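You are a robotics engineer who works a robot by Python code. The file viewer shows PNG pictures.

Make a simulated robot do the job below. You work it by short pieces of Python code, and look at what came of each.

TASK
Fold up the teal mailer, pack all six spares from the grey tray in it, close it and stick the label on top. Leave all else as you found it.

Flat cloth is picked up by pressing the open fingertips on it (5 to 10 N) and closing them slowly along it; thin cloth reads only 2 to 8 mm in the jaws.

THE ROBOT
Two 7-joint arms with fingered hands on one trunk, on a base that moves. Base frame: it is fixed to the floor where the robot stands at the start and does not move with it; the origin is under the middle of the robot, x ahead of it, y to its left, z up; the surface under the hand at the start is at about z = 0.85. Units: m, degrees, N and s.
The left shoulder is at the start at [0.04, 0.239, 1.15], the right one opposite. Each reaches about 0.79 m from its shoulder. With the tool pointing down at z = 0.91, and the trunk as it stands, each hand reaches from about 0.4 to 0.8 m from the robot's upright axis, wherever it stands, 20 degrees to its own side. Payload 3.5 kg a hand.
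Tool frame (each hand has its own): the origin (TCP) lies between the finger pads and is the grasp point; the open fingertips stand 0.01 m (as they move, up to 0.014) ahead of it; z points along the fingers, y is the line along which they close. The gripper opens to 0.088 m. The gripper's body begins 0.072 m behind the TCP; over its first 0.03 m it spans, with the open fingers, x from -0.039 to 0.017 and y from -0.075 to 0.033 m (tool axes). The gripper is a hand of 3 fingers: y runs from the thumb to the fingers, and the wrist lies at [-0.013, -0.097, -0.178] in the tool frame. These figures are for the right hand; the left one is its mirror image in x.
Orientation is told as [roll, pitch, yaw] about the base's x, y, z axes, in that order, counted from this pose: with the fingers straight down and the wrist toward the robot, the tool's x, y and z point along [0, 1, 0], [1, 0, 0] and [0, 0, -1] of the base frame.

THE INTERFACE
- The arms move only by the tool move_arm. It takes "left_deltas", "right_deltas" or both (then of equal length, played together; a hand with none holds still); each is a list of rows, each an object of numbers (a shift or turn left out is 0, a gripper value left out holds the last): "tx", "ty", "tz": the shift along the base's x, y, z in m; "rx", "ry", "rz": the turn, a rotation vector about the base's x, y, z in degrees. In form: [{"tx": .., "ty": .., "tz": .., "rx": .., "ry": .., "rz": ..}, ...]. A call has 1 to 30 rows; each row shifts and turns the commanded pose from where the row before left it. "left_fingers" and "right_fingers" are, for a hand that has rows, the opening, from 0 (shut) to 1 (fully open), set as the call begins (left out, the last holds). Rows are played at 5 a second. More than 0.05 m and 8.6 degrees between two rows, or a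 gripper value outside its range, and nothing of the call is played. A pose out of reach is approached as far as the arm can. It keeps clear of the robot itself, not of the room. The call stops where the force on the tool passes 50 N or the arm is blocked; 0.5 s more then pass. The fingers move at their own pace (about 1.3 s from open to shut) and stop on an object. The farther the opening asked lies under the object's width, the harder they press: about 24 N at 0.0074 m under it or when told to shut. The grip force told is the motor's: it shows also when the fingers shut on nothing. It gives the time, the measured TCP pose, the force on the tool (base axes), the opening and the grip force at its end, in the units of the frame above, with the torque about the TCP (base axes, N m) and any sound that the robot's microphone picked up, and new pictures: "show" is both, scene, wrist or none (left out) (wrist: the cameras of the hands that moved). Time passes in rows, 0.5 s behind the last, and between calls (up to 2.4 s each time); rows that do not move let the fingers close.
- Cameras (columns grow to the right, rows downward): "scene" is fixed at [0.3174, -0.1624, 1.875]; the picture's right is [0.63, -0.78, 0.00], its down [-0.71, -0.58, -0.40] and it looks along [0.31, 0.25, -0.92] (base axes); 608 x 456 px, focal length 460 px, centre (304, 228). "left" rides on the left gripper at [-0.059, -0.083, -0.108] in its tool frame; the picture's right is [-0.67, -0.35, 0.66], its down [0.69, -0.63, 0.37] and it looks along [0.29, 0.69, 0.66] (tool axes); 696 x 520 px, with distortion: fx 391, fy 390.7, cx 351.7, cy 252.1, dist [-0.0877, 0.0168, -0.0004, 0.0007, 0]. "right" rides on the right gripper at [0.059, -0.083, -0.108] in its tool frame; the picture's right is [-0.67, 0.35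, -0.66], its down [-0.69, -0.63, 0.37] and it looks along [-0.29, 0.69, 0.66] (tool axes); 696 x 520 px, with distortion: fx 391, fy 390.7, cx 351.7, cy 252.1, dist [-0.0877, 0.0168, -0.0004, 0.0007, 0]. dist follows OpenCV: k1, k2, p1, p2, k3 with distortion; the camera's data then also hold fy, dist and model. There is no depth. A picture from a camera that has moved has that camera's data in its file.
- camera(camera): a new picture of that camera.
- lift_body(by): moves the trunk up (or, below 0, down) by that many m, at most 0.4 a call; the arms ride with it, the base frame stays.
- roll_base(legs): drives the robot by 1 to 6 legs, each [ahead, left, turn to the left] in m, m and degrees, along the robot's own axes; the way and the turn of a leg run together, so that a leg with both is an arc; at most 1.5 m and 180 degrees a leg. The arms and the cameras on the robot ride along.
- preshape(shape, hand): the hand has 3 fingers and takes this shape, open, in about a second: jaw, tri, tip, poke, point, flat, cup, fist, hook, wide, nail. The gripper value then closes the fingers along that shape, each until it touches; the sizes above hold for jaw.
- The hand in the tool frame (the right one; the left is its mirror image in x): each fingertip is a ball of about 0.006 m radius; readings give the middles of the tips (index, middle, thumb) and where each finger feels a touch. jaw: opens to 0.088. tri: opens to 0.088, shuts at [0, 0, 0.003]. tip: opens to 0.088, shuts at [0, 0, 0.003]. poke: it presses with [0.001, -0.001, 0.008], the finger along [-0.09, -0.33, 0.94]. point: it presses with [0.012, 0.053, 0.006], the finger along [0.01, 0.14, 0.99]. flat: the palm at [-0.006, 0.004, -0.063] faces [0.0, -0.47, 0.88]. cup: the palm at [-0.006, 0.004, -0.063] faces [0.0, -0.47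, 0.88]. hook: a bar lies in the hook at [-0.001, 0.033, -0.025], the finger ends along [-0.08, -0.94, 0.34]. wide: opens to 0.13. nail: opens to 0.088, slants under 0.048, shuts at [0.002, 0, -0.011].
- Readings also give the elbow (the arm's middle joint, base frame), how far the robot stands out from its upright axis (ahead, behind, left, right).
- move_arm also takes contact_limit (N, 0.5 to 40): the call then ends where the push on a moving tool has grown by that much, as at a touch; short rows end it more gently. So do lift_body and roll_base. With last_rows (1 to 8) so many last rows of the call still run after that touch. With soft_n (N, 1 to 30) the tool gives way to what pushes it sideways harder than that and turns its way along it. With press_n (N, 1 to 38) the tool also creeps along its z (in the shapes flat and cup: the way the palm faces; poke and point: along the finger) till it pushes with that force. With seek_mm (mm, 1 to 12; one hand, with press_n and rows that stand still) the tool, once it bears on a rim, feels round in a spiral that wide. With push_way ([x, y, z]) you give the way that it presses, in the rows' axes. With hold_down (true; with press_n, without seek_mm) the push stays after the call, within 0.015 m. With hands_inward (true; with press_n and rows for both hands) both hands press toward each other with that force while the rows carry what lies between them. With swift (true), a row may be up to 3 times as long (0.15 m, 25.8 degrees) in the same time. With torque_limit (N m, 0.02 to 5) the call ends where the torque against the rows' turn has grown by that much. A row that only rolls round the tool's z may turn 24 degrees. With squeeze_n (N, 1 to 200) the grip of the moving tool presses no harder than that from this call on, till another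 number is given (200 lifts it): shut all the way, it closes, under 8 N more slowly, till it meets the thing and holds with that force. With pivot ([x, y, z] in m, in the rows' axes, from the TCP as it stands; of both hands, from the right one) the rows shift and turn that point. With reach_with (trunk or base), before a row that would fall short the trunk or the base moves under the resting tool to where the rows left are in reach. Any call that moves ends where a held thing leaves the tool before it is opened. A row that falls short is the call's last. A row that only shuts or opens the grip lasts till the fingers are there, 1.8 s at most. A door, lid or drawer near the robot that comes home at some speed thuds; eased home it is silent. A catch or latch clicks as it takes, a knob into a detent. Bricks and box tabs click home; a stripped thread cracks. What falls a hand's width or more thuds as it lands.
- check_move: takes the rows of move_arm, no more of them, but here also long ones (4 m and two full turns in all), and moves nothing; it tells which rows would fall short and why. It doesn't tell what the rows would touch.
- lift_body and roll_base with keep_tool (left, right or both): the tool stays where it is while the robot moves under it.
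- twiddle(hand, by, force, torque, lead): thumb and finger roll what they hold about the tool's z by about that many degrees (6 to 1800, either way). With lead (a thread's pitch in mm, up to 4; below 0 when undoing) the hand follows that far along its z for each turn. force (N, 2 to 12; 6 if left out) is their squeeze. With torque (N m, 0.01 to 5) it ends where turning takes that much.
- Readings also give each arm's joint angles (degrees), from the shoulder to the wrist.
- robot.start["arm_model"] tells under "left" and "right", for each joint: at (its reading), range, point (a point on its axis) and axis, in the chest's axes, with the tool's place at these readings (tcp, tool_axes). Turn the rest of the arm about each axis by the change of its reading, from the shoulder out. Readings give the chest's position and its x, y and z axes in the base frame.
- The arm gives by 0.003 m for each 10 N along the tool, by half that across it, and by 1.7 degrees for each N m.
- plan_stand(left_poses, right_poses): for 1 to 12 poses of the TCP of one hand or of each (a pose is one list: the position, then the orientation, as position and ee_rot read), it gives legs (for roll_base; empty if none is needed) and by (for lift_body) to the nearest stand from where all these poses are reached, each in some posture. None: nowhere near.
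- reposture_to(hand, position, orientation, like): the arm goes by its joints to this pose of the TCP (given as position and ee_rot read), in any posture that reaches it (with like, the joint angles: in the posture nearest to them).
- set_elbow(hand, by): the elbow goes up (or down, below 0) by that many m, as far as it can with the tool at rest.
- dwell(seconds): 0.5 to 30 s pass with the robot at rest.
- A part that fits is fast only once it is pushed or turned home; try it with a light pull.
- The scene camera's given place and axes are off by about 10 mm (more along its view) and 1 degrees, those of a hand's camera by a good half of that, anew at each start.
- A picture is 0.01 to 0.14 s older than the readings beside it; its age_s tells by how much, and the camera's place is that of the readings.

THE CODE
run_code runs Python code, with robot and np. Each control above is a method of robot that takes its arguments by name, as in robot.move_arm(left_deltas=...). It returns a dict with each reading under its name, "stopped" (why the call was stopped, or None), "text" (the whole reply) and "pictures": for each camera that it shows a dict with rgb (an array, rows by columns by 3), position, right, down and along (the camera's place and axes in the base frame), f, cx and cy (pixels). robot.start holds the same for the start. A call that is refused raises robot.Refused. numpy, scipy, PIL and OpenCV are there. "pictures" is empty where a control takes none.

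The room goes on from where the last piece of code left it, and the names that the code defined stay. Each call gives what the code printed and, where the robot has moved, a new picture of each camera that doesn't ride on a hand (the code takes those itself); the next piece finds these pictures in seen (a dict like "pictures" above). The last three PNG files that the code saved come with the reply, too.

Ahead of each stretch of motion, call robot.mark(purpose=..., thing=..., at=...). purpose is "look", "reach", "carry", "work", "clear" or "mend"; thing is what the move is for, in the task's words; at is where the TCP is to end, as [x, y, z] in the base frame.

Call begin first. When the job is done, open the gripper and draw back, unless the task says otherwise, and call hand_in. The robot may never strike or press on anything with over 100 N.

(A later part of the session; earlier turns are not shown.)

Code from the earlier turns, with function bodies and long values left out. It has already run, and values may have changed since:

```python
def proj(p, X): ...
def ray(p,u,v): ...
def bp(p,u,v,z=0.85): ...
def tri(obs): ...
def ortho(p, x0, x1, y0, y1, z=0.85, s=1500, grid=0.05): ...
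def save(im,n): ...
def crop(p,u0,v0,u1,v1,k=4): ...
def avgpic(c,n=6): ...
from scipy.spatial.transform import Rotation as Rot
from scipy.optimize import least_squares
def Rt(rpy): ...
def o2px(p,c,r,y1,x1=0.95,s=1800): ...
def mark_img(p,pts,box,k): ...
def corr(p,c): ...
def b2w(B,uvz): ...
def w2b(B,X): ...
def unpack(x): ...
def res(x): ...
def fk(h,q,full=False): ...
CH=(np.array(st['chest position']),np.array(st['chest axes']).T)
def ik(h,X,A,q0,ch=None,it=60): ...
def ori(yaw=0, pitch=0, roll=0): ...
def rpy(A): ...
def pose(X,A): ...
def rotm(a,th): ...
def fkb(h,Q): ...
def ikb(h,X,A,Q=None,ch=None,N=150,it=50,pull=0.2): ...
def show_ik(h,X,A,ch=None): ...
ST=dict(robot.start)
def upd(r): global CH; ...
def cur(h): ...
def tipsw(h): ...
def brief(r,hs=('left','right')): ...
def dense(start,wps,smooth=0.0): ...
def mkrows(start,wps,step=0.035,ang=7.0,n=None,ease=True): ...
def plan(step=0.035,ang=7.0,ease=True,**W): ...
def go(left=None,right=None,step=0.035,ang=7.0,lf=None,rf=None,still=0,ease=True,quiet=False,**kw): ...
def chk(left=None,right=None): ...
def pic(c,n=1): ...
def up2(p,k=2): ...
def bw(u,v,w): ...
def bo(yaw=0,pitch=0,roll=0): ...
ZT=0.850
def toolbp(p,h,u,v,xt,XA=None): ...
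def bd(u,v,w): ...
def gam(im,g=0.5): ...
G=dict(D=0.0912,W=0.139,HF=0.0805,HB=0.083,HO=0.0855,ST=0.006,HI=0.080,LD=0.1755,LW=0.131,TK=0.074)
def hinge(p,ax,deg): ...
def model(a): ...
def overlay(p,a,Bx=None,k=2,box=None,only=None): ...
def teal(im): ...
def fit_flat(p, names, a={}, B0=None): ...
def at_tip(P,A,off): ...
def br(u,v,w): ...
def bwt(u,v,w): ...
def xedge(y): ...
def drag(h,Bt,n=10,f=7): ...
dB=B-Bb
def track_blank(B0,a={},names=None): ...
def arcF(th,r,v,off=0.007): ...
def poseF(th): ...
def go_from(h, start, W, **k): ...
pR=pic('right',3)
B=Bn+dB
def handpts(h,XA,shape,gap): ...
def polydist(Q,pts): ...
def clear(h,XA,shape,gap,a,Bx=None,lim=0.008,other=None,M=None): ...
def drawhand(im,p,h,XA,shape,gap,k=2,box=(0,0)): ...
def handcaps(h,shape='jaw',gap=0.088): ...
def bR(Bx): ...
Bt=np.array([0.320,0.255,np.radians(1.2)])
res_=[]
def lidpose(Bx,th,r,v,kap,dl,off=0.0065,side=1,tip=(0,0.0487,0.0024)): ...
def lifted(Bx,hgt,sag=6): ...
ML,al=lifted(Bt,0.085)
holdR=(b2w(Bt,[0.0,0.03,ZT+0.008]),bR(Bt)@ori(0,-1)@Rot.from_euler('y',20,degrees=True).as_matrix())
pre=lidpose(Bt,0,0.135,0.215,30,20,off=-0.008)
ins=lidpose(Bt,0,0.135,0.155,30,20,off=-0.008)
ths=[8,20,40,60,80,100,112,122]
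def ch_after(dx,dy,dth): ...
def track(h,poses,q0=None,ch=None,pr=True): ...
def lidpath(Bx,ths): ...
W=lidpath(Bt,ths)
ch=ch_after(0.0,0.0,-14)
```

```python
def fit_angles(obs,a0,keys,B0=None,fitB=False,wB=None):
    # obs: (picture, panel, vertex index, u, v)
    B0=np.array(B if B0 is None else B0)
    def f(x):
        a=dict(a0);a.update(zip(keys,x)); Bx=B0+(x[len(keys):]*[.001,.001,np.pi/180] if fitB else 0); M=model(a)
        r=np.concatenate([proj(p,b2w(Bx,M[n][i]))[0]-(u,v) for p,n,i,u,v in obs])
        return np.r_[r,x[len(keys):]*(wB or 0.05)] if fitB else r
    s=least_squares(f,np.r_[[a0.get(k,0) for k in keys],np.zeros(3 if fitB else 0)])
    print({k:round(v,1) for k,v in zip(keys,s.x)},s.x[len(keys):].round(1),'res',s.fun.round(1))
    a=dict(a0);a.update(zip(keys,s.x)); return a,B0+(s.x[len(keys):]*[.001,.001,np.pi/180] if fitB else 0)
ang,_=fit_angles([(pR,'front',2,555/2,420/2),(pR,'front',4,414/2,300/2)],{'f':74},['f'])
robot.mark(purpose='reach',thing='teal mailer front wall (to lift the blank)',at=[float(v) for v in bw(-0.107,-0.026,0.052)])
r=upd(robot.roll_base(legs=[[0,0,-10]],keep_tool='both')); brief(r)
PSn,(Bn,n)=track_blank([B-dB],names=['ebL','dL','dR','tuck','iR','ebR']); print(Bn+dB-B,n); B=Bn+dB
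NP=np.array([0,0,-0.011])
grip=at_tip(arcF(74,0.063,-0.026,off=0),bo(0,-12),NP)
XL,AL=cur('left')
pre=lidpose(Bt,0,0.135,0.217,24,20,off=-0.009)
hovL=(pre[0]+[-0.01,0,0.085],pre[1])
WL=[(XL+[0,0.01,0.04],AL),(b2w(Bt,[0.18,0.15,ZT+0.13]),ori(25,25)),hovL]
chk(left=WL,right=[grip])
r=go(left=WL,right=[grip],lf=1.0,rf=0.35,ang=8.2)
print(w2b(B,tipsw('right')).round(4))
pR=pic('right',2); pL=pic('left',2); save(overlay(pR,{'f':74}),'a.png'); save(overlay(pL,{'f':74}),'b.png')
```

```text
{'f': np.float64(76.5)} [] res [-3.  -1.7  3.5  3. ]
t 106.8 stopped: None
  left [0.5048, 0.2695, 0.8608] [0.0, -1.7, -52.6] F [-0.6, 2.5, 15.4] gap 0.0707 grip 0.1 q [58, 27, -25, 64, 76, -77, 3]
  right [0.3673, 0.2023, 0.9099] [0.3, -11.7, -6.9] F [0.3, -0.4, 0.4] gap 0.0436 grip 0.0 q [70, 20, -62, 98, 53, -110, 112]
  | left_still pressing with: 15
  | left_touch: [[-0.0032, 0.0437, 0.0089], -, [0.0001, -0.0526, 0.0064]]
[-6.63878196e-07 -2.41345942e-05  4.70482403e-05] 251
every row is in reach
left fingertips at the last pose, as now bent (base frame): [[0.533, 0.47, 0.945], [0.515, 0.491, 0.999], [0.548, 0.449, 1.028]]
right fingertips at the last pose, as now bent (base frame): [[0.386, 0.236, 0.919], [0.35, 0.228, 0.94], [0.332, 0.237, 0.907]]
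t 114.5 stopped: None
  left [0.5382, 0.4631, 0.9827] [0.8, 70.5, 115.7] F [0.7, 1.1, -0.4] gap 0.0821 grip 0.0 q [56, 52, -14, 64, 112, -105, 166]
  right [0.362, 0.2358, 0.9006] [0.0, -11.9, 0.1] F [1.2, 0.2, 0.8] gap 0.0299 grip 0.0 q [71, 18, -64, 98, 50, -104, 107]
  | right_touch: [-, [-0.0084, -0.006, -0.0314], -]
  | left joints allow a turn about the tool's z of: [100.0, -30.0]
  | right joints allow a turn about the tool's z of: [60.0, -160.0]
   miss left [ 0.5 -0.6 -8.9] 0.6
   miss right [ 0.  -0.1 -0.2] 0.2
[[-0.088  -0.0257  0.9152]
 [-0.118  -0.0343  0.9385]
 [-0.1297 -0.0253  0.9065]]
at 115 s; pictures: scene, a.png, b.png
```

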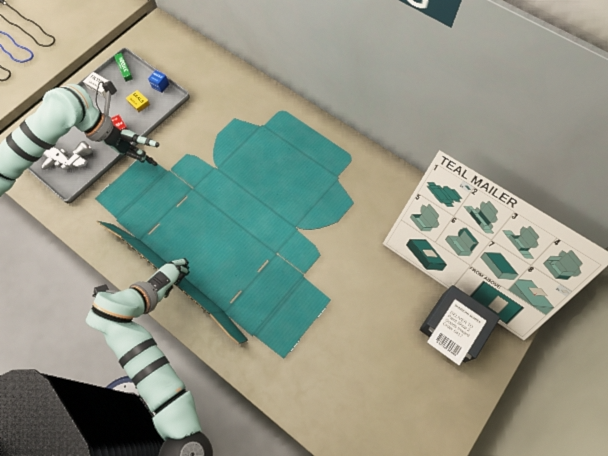

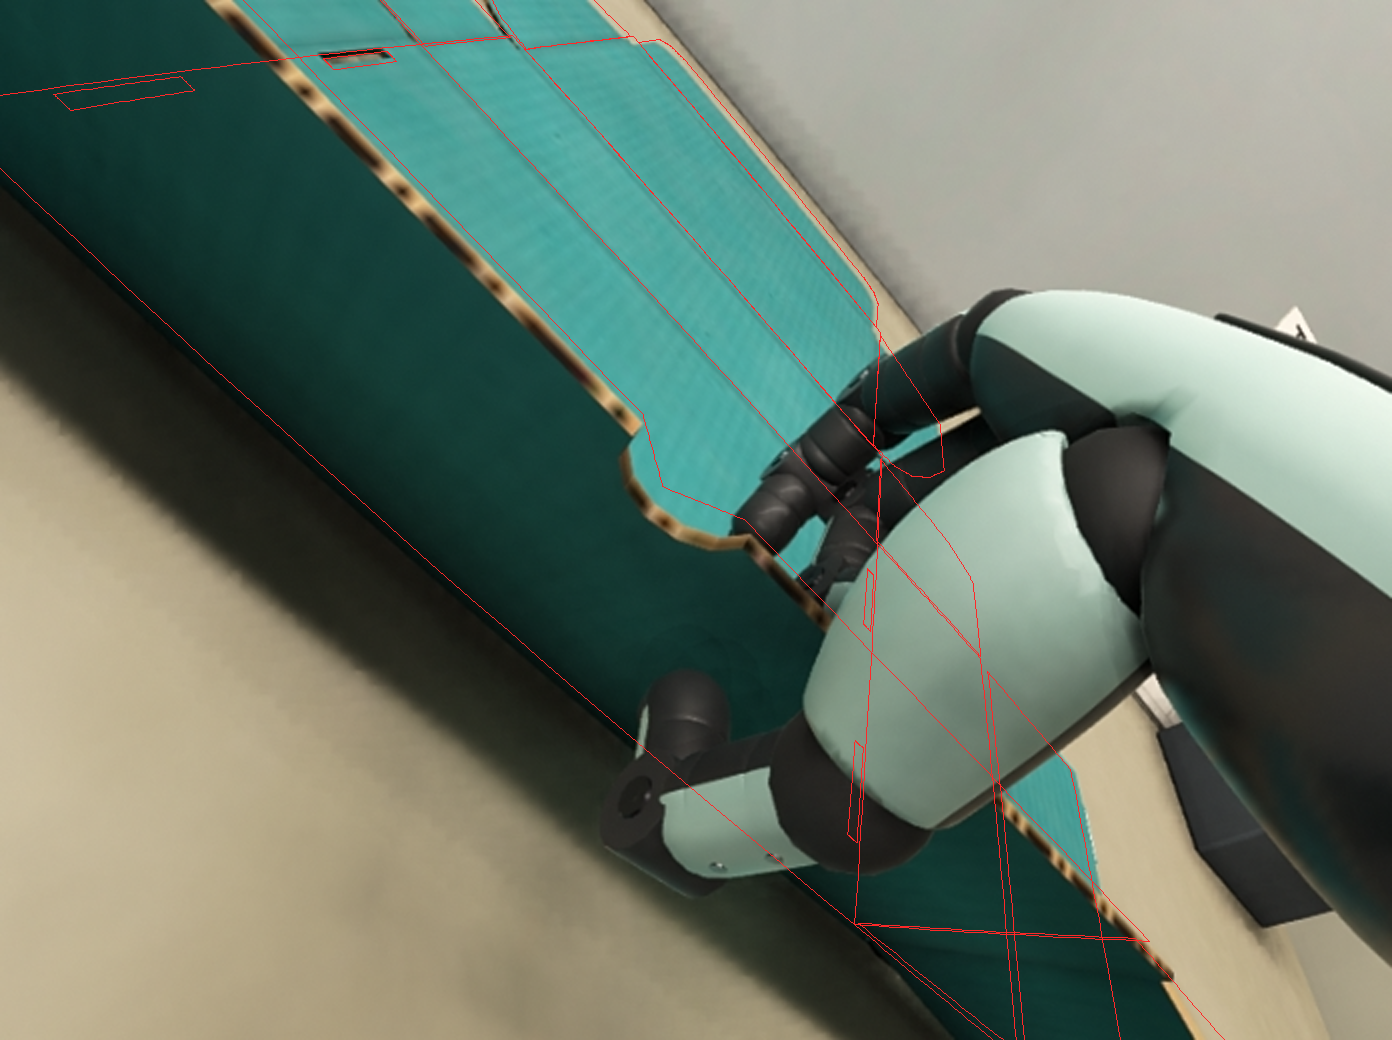

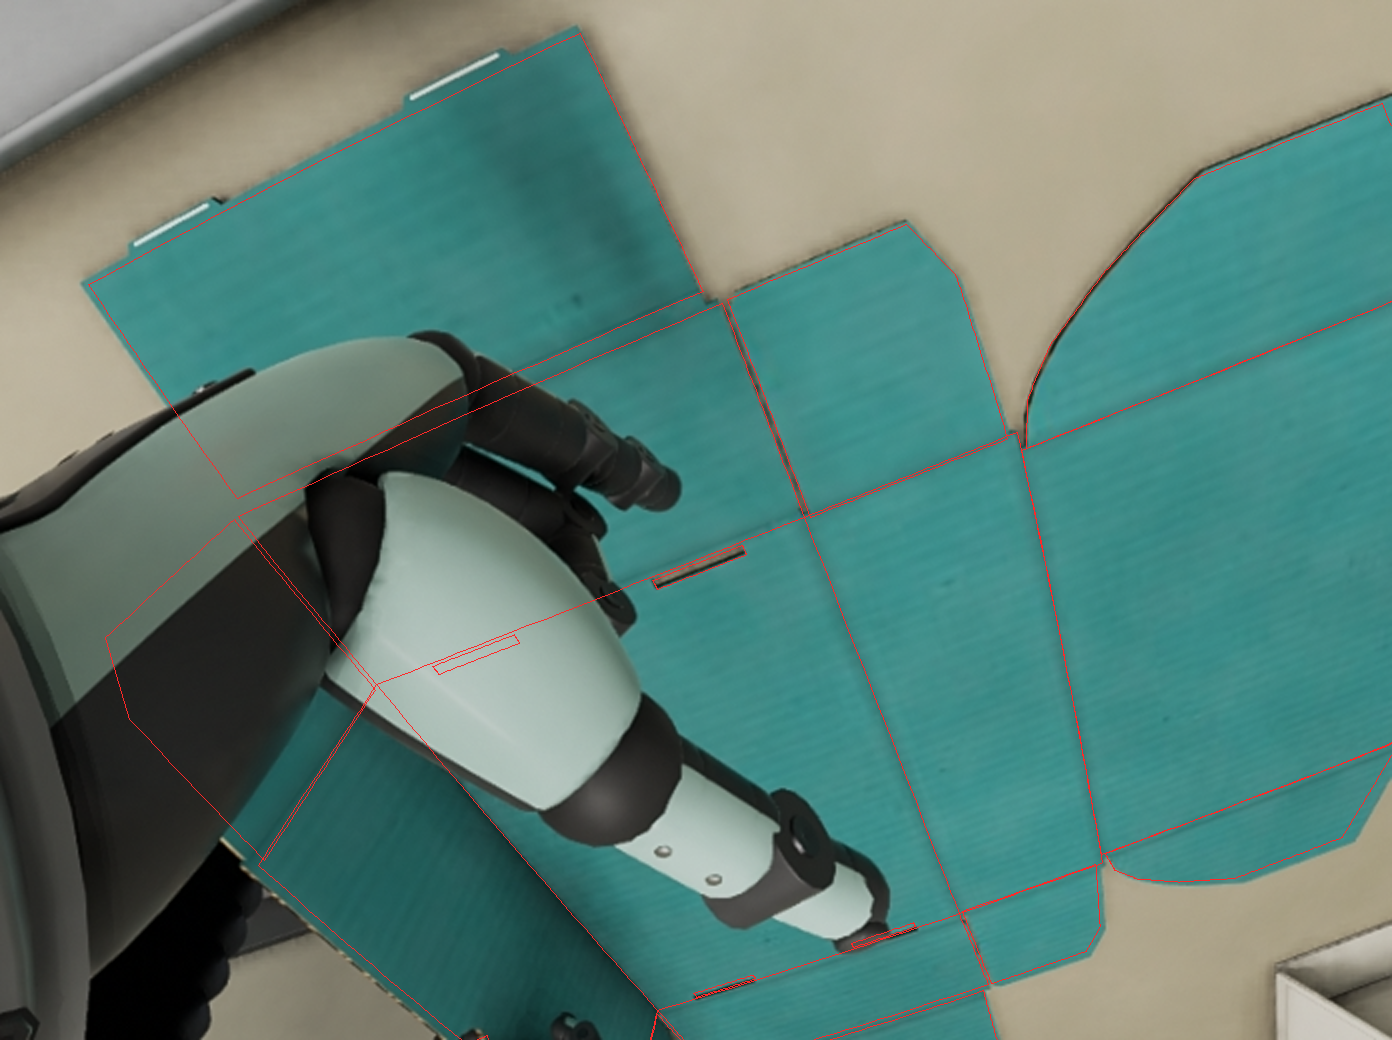

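```python
r=upd(robot.move_arm(right_deltas=[{'tz':0.003},{},{},{}],right_fingers=0.0,squeeze_n=9)); brief(r,['right']); print(ST['right_fingertips'])
X,A=cur('right')
end=at_tip(b2w(Bt,[-0.094,-0.026,ZT+0.150]),ori(1.2,-2),NP)
robot.mark(purpose='carry',thing='teal mailer (tilt it up and draw it to the table edge)',at=[float(v) for v in end[0]])
r=go(right=[(X+[-0.004,0,0.022],A),(X+[-0.04,-0.002,0.055],ori(0.5,-7)),end],step=0.022,still=2)
pR=pic('right',2); pL=pic('left',3); pS=pic('scene',3)
def overlayM(p,M,k=2,box=None):
    global model
    m0=model; model=lambda a:M
    try: return overlay(p,{},np.zeros(3),k,box)
    finally: model=m0
save(overlayM(pS,ML,3,(40,100,400,420)),'a.png'); save(overlayM(pL,ML),'b.png'); save(overlayM(pR,ML),'c.png')
```

```text
t 115.8 stopped: None
  right [0.3623, 0.2366, 0.903] [0.0, -12.0, 0.1] F [-0.1, -0.9, 0.2] gap 0.002 grip 0.4 q [71, 18, -64, 98, 50, -104, 107]
  | left_mean force: [0.1, -0.12, -0.11]
  | right_mean force: [0.18, 0.05, -0.17]
  | right_touch: [-, -, [0.0025, -0.0062, -0.0126]]
  | right joints allow a turn about the tool's z of: [60.0, -160.0]
[[0.0041, 0.0033, -0.0101], [-0.0067, -0.0027, -0.0394], [0.0018, -0.0113, -0.0107]]
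t 118.2 stopped: None
  right [0.2277, 0.225, 0.9892] [-0.2, -2.3, 1.1] F [0.1, 0.7, -1.7] gap 0.0002 grip 9.5 q [83, 25, -62, 125, 97, -139, 144]
  | left_mean force: [-0.12, -0.35, -0.3]
  | right_mean force: [-0.25, 0.05, -1.4]
  | right_touch: [[0.0057, -0.0032, -0.0078], -, [0.0016, -0.0059, -0.012]]
  | right joints allow a turn about the tool's z of: [20.0, -160.0]
   miss right [ 0.8 -2.   0.2] 0.4
at 118 s; pictures: scene, a.png, b.png, c.png
```

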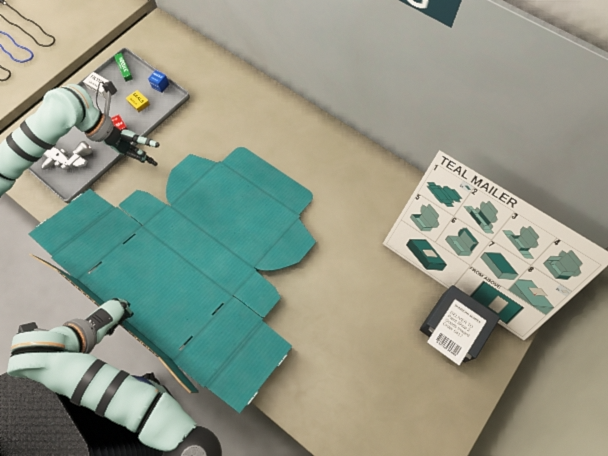

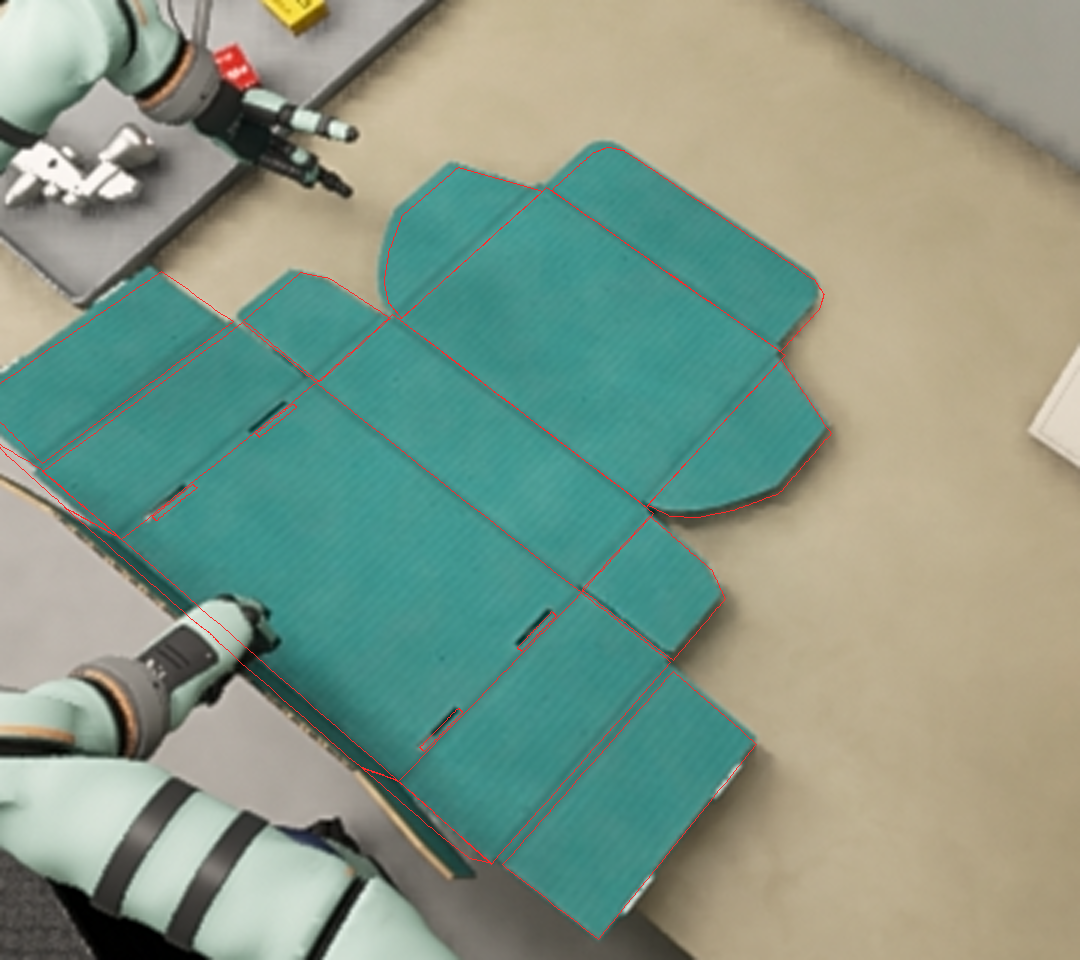

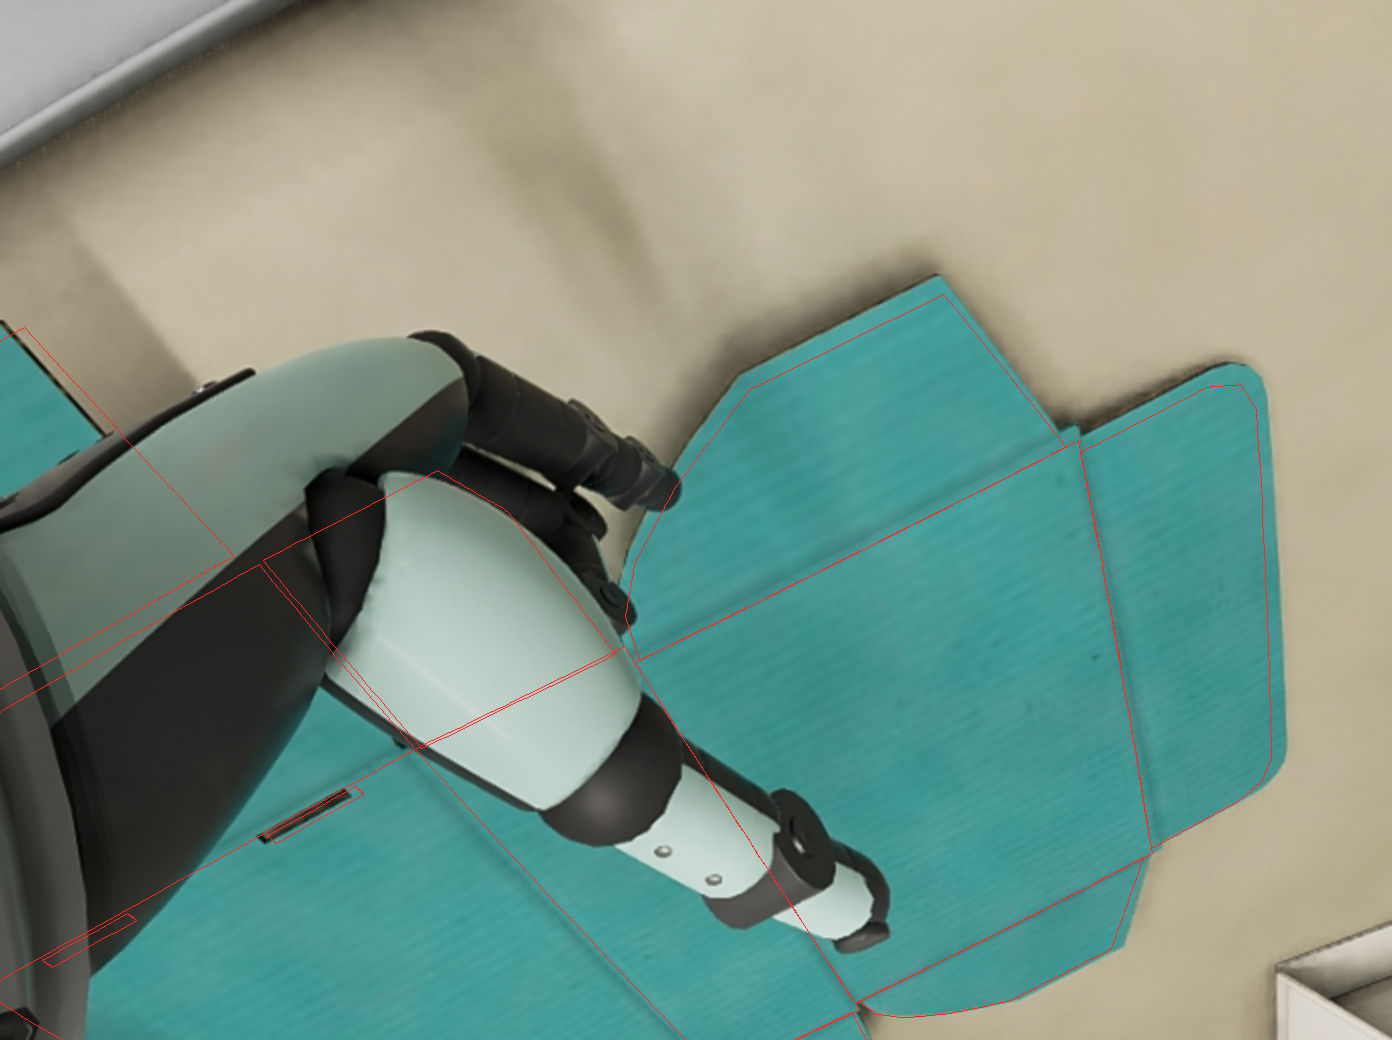

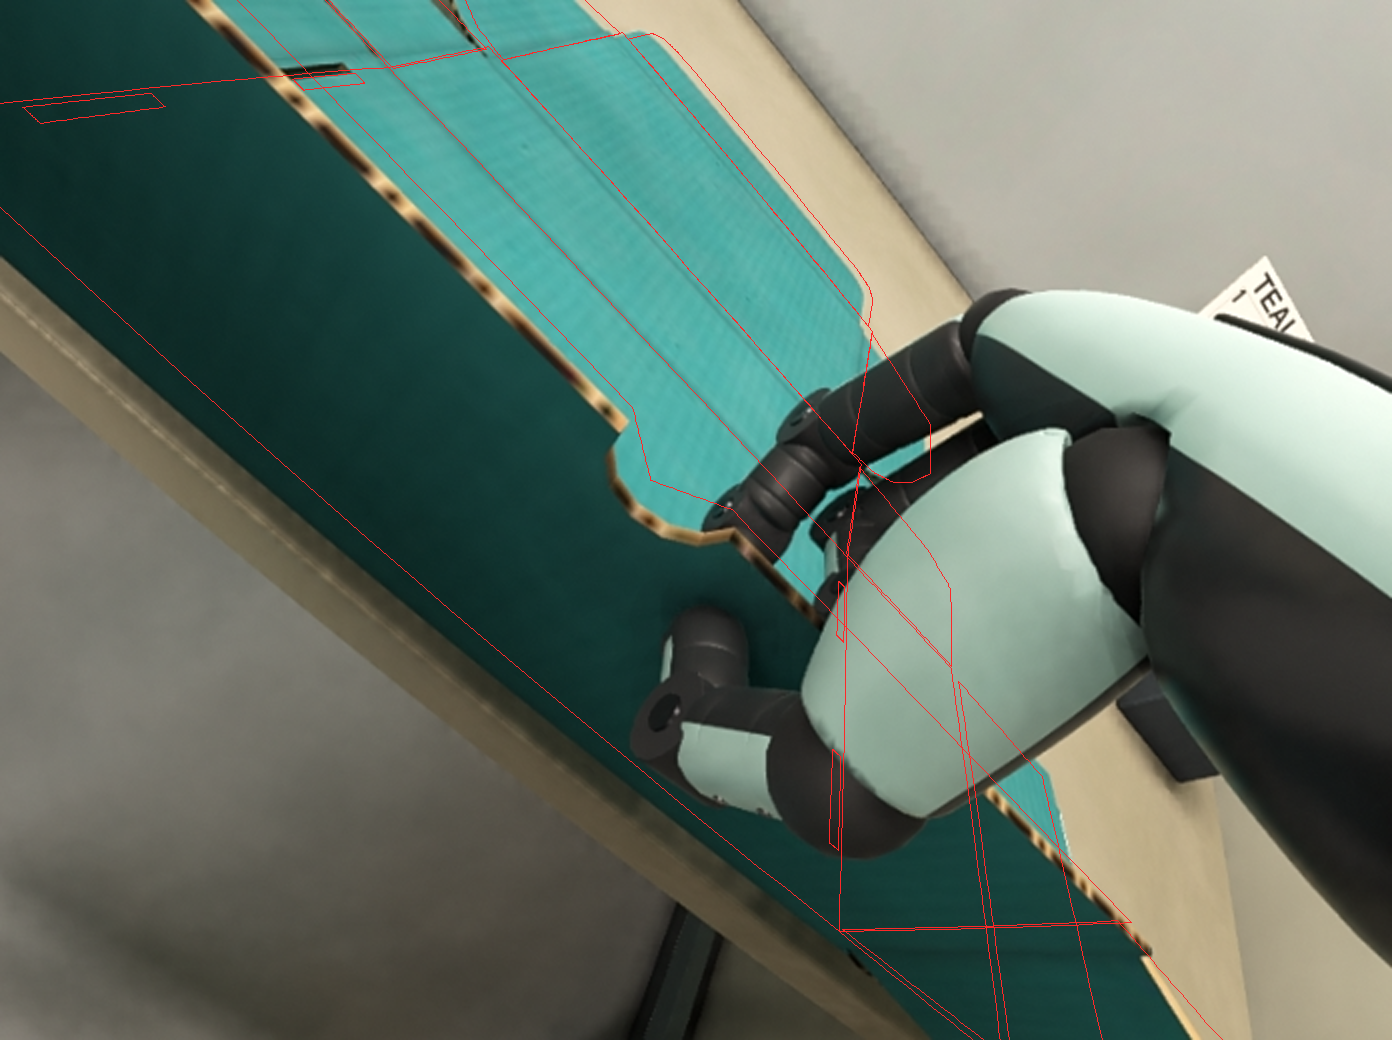

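```python
Bt=Bt+[0,0.003,0.004]
pre=lidpose(Bt,0,0.138,0.22,22,20,off=-0.010); ins=lidpose(Bt,0,0.138,0.152,22,19,off=-0.010)
robot.mark(purpose='reach',thing='teal mailer lid and back wall',at=[float(v) for v in ins[0]])
W=[(pre[0]+[0,0.003,0.03],pre[1]),pre,ins]; chk(left=W)
r=go(left=W,step=0.022,still=2)
print(w2b(Bt,tipsw('left')).round(4))
pL=pic('left',3); save(up2(pL),'b.png')
```

```text
every row is in reach
left fingertips at the last pose, as now bent (base frame): [[0.544, 0.415, 0.862], [0.528, 0.432, 0.925], [0.557, 0.386, 0.956]]
t 120.3 stopped: None
  left [0.5487, 0.4009, 0.9089] [0.0, 70.8, 113.3] F [-0.1, 0.2, -0.2] gap 0.0825 grip 0.1 q [56, 42, -18, 59, 102, -94, 159]
  | left_mean force: [0.0, -0.08, 0.06]
  | right_mean force: [0.14, -0.41, -0.22]
  | right_touch: [[0.0068, -0.0019, -0.0072], -, [0.0006, -0.0049, -0.0088]]
  | left joints allow a turn about the tool's z of: [160.0, -30.0]
   miss left [-2.  -2.3  1.1] 0.2
[[0.2271 0.1507 0.8627]
 [0.2117 0.1675 0.9244]
 [0.2383 0.1209 0.9552]]
at 120 s; pictures: scene, b.png
```

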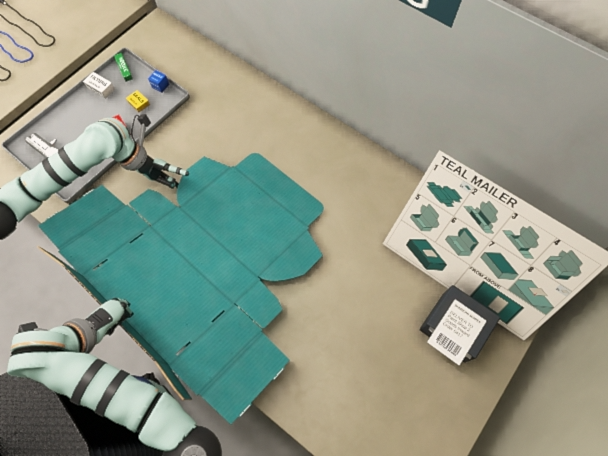

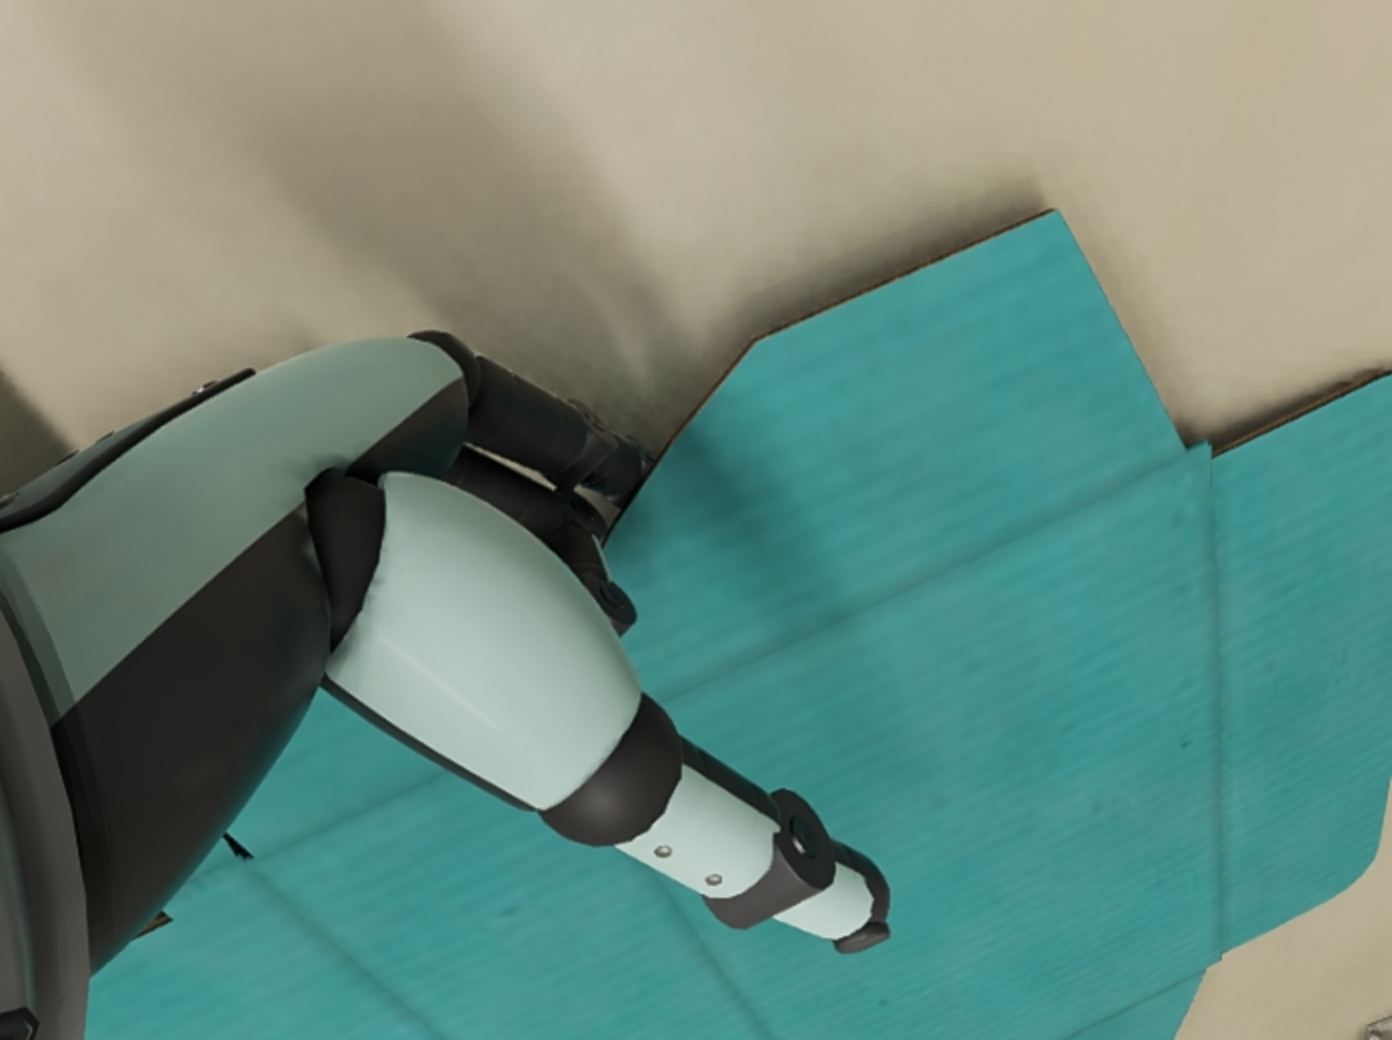

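```python
pS=pic('scene',4); pR=pic('right',2)
save(crop(pS,20,130,340,440,4),'a.png'); 
print(np.round(tipsw('left'),3))
```

```text
[[0.543 0.414 0.863]
 [0.527 0.431 0.924]
 [0.555 0.385 0.955]]
at 120 s; pictures: a.png
```

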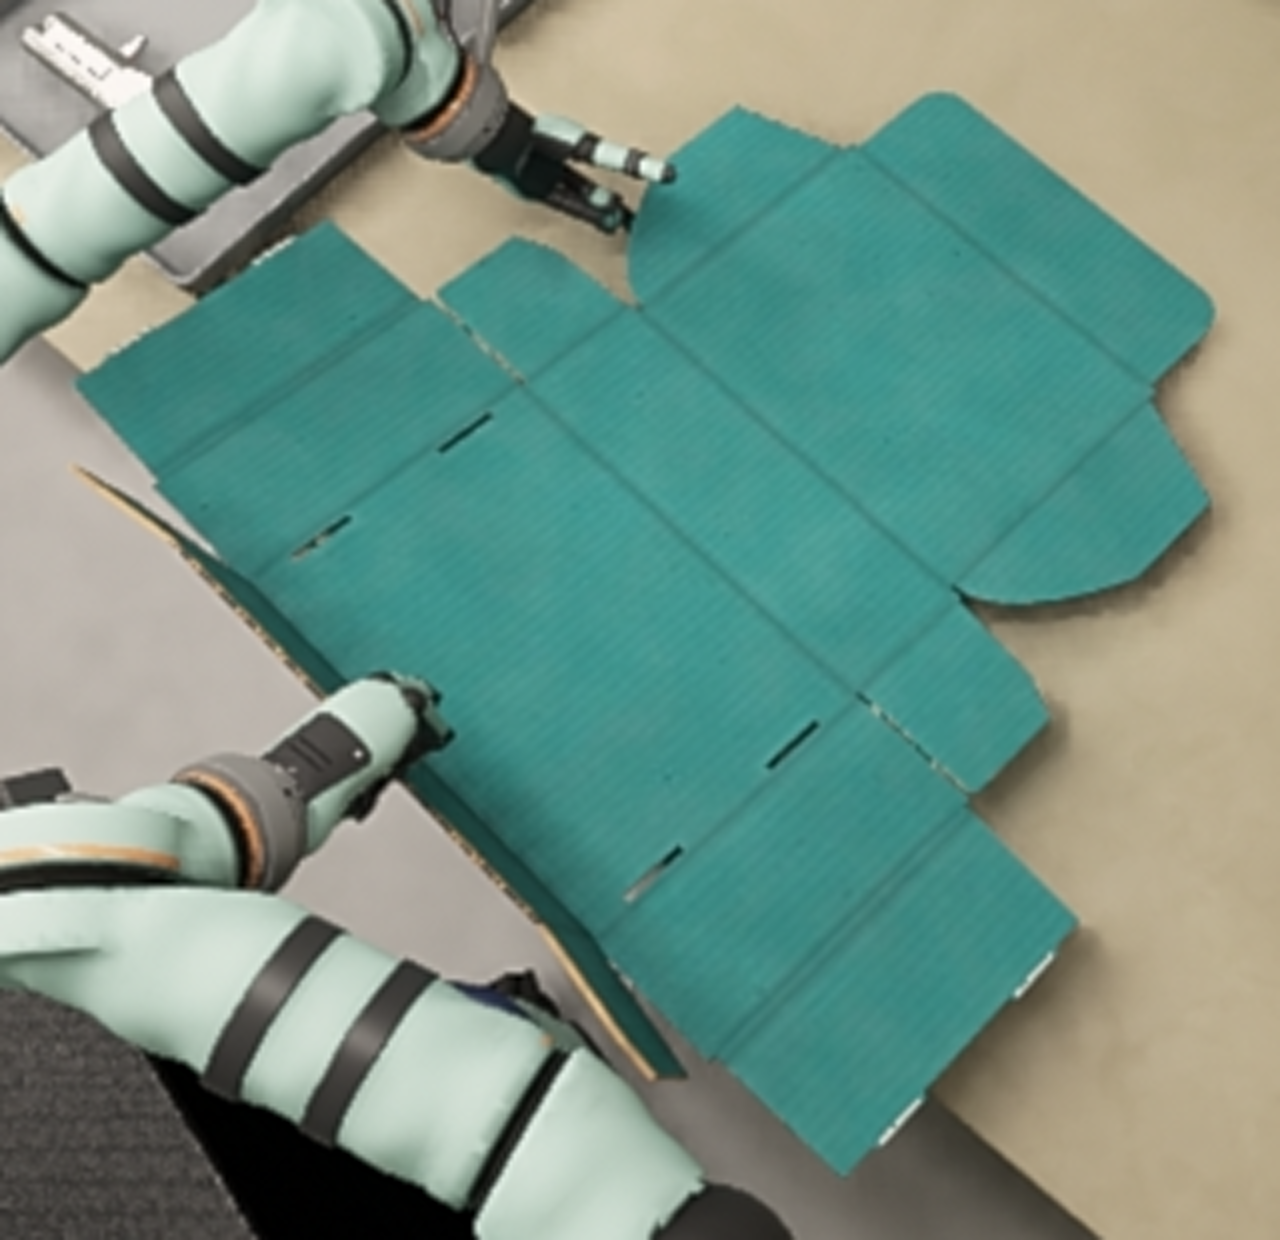

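```python
def sc(x,y,box=(20,130),k=4): return (box[0]+x/k-.5,box[1]+y/k-.5)
def h2(x,y): return (x/2-.5,y/2-.5)
def fit6(obs,a0,keys,x0):
    def MM(x):
        a=dict(a0);a.update(zip(keys,x[6:])); R=Rot.from_euler('xyz',x[3:6],degrees=True).as_matrix()
        return {k:(v-[0,0,ZT])@R.T+x[:3] for k,v in model(a).items()},a
    def f(x):
        M,a=MM(x); return np.r_[np.concatenate([(proj(p,M[n][i])[0]-uv)*(1 if p['name']=='scene' else 0.4) for p,n,i,uv in obs]),0.03*(x[6:]-[a0.get(k,0) for k in keys])]
    s=least_squares(f,np.r_[x0,[a0.get(k,0) for k in keys]],x_scale=[.001]*3+[1]*(3+len(keys)))
    print(s.x[:3].round(4),s.x[3:].round(1),'rms',np.sqrt(np.mean(s.fun**2)).round(2)); return MM(s.x)+(s.x,)
ob=[(pS,'iL',1,sc(76,383)),(pS,'iL',2,sc(330,221)),(pS,'iR',1,sc(845,1176)),(pS,'iR',2,sc(1078,921)),(pS,'base',2,sc(524,382)),(pS,'base',1,sc(860,692)),(pS,'dL',5,sc(738,105)),(pS,'dR',5,sc(1211,502)),(pS,'dR',4,sc(1138,579)),(pS,'lid',0,sc(953,586)),(pS,'lid',3,sc(640,306)),(pS,'ebR',2,sc(1050,717)),(pS,'ebL',2,sc(515,237)),
 (pL,'dL',5,h2(1057,209)),(pL,'dL',4,h2(755,342)),(pL,'lid',2,h2(1208,444)),(pL,'lid',1,h2(1222,957)),(pL,'lid',3,h2(245,858))]
ob=ob[:-1]
M,a,x=fit6(ob,{'f':75,'b':6},['b','l','dL','oL','oR'],[0.32,0.25,0.91,0,13,-4])
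print(M['dL'].round(3),M['tuck'][3:5].round(3),M['base'].round(3))
save(overlayM(pL,M),'b.png')
```

```text
[0.3186 0.2504 0.9136] [ 0.5 11.6 -2.7  1.1  4.1  0.1 -0.  -5.4] rms 0.59
[[0.498 0.373 0.882]
 [0.503 0.392 0.882]
 [0.515 0.408 0.881]
 [0.539 0.425 0.879]
 [0.574 0.442 0.875]
 [0.64  0.439 0.868]
 [0.665 0.365 0.864]] [[0.732 0.125 0.853]
 [0.742 0.337 0.855]] [[0.223 0.116 0.932]
 [0.401 0.107 0.896]
 [0.415 0.385 0.898]
 [0.236 0.393 0.935]]
at 120 s; pictures: b.png
```

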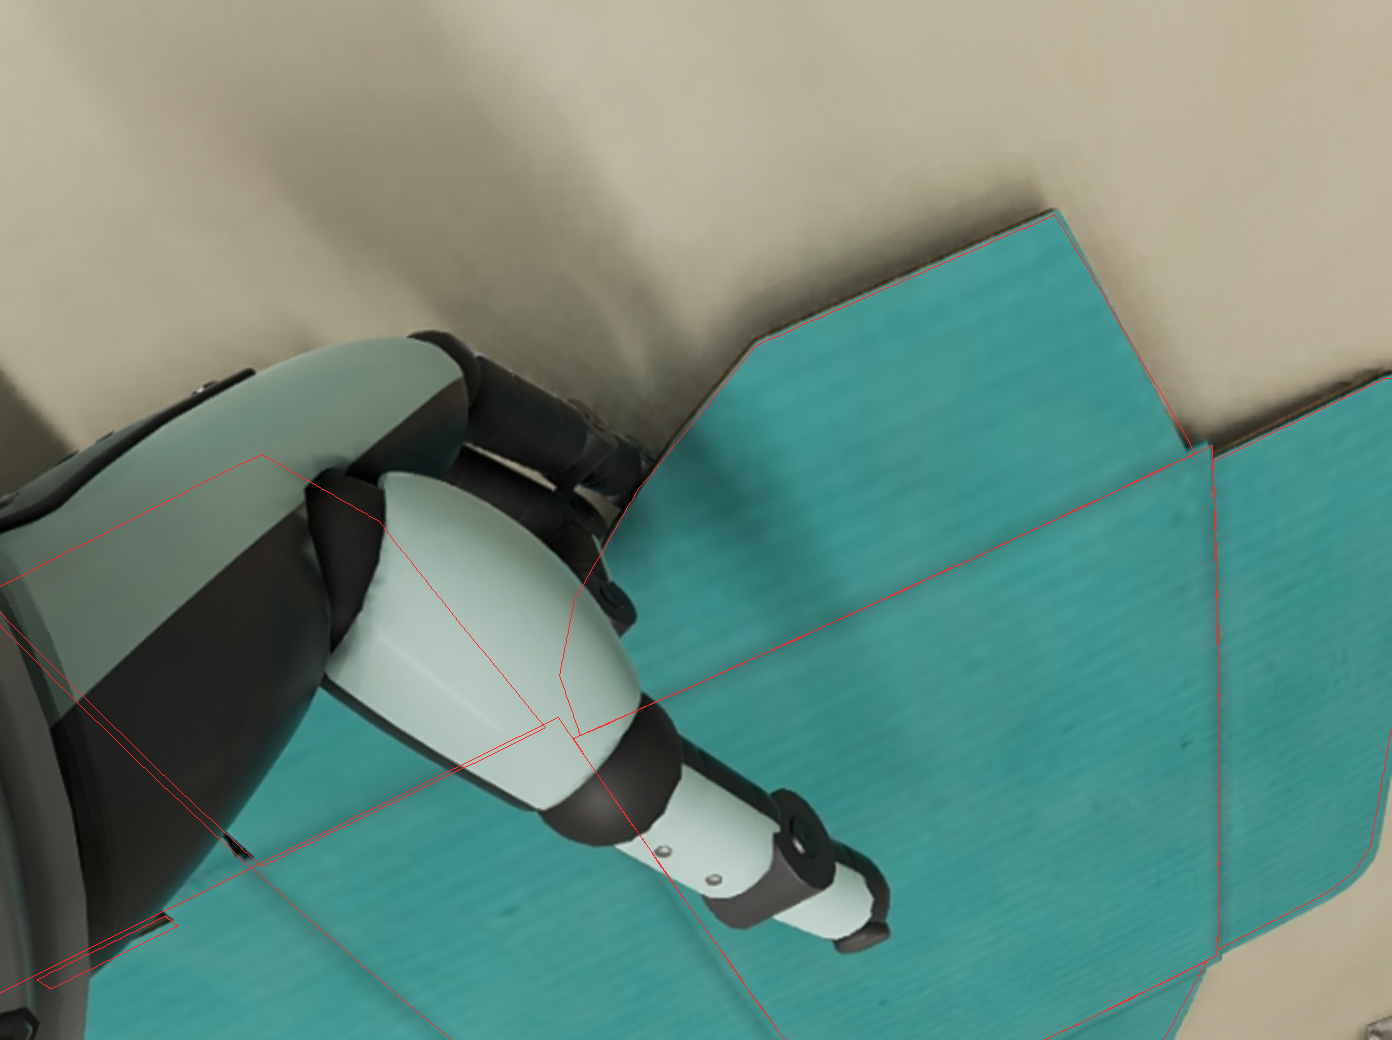

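```python
X,A=cur('right')
dn=(np.array([0.2095,0.205,0.9035]),ori(1.2,-12))
robot.mark(purpose='carry',thing='teal mailer (set its front down at the table edge)',at=[float(v) for v in dn[0]])
r=go(right=[dn],step=0.018,still=1)
pS=pic('scene',3); pL=pic('left',2)
Bt=np.array([0.317,0.236,np.radians(1.0)])
save(overlay(pS,{'f':74,'b':6},Bt,k=4,box=(20,130,340,440)),'a.png'); save(overlay(pL,{'f':74,'b':6},Bt),'b.png')
```

```text
t 121.9 stopped: None
  right [0.2074, 0.2038, 0.9044] [0.1, -11.6, 1.0] F [1.1, 0.6, 1.9] gap 0.0002 grip 9.1 q [68, 26, -75, 132, 67, -137, 142]
  | right_touch: [[0.0079, -0.0029, -0.0063], -, [0.0023, -0.0059, -0.0114]]
  | right joints allow a turn about the tool's z of: [10.0, -90.0]
   miss right [-2.1 -1.2  0.9] 0.4
at 122 s; pictures: scene, a.png, b.png
```

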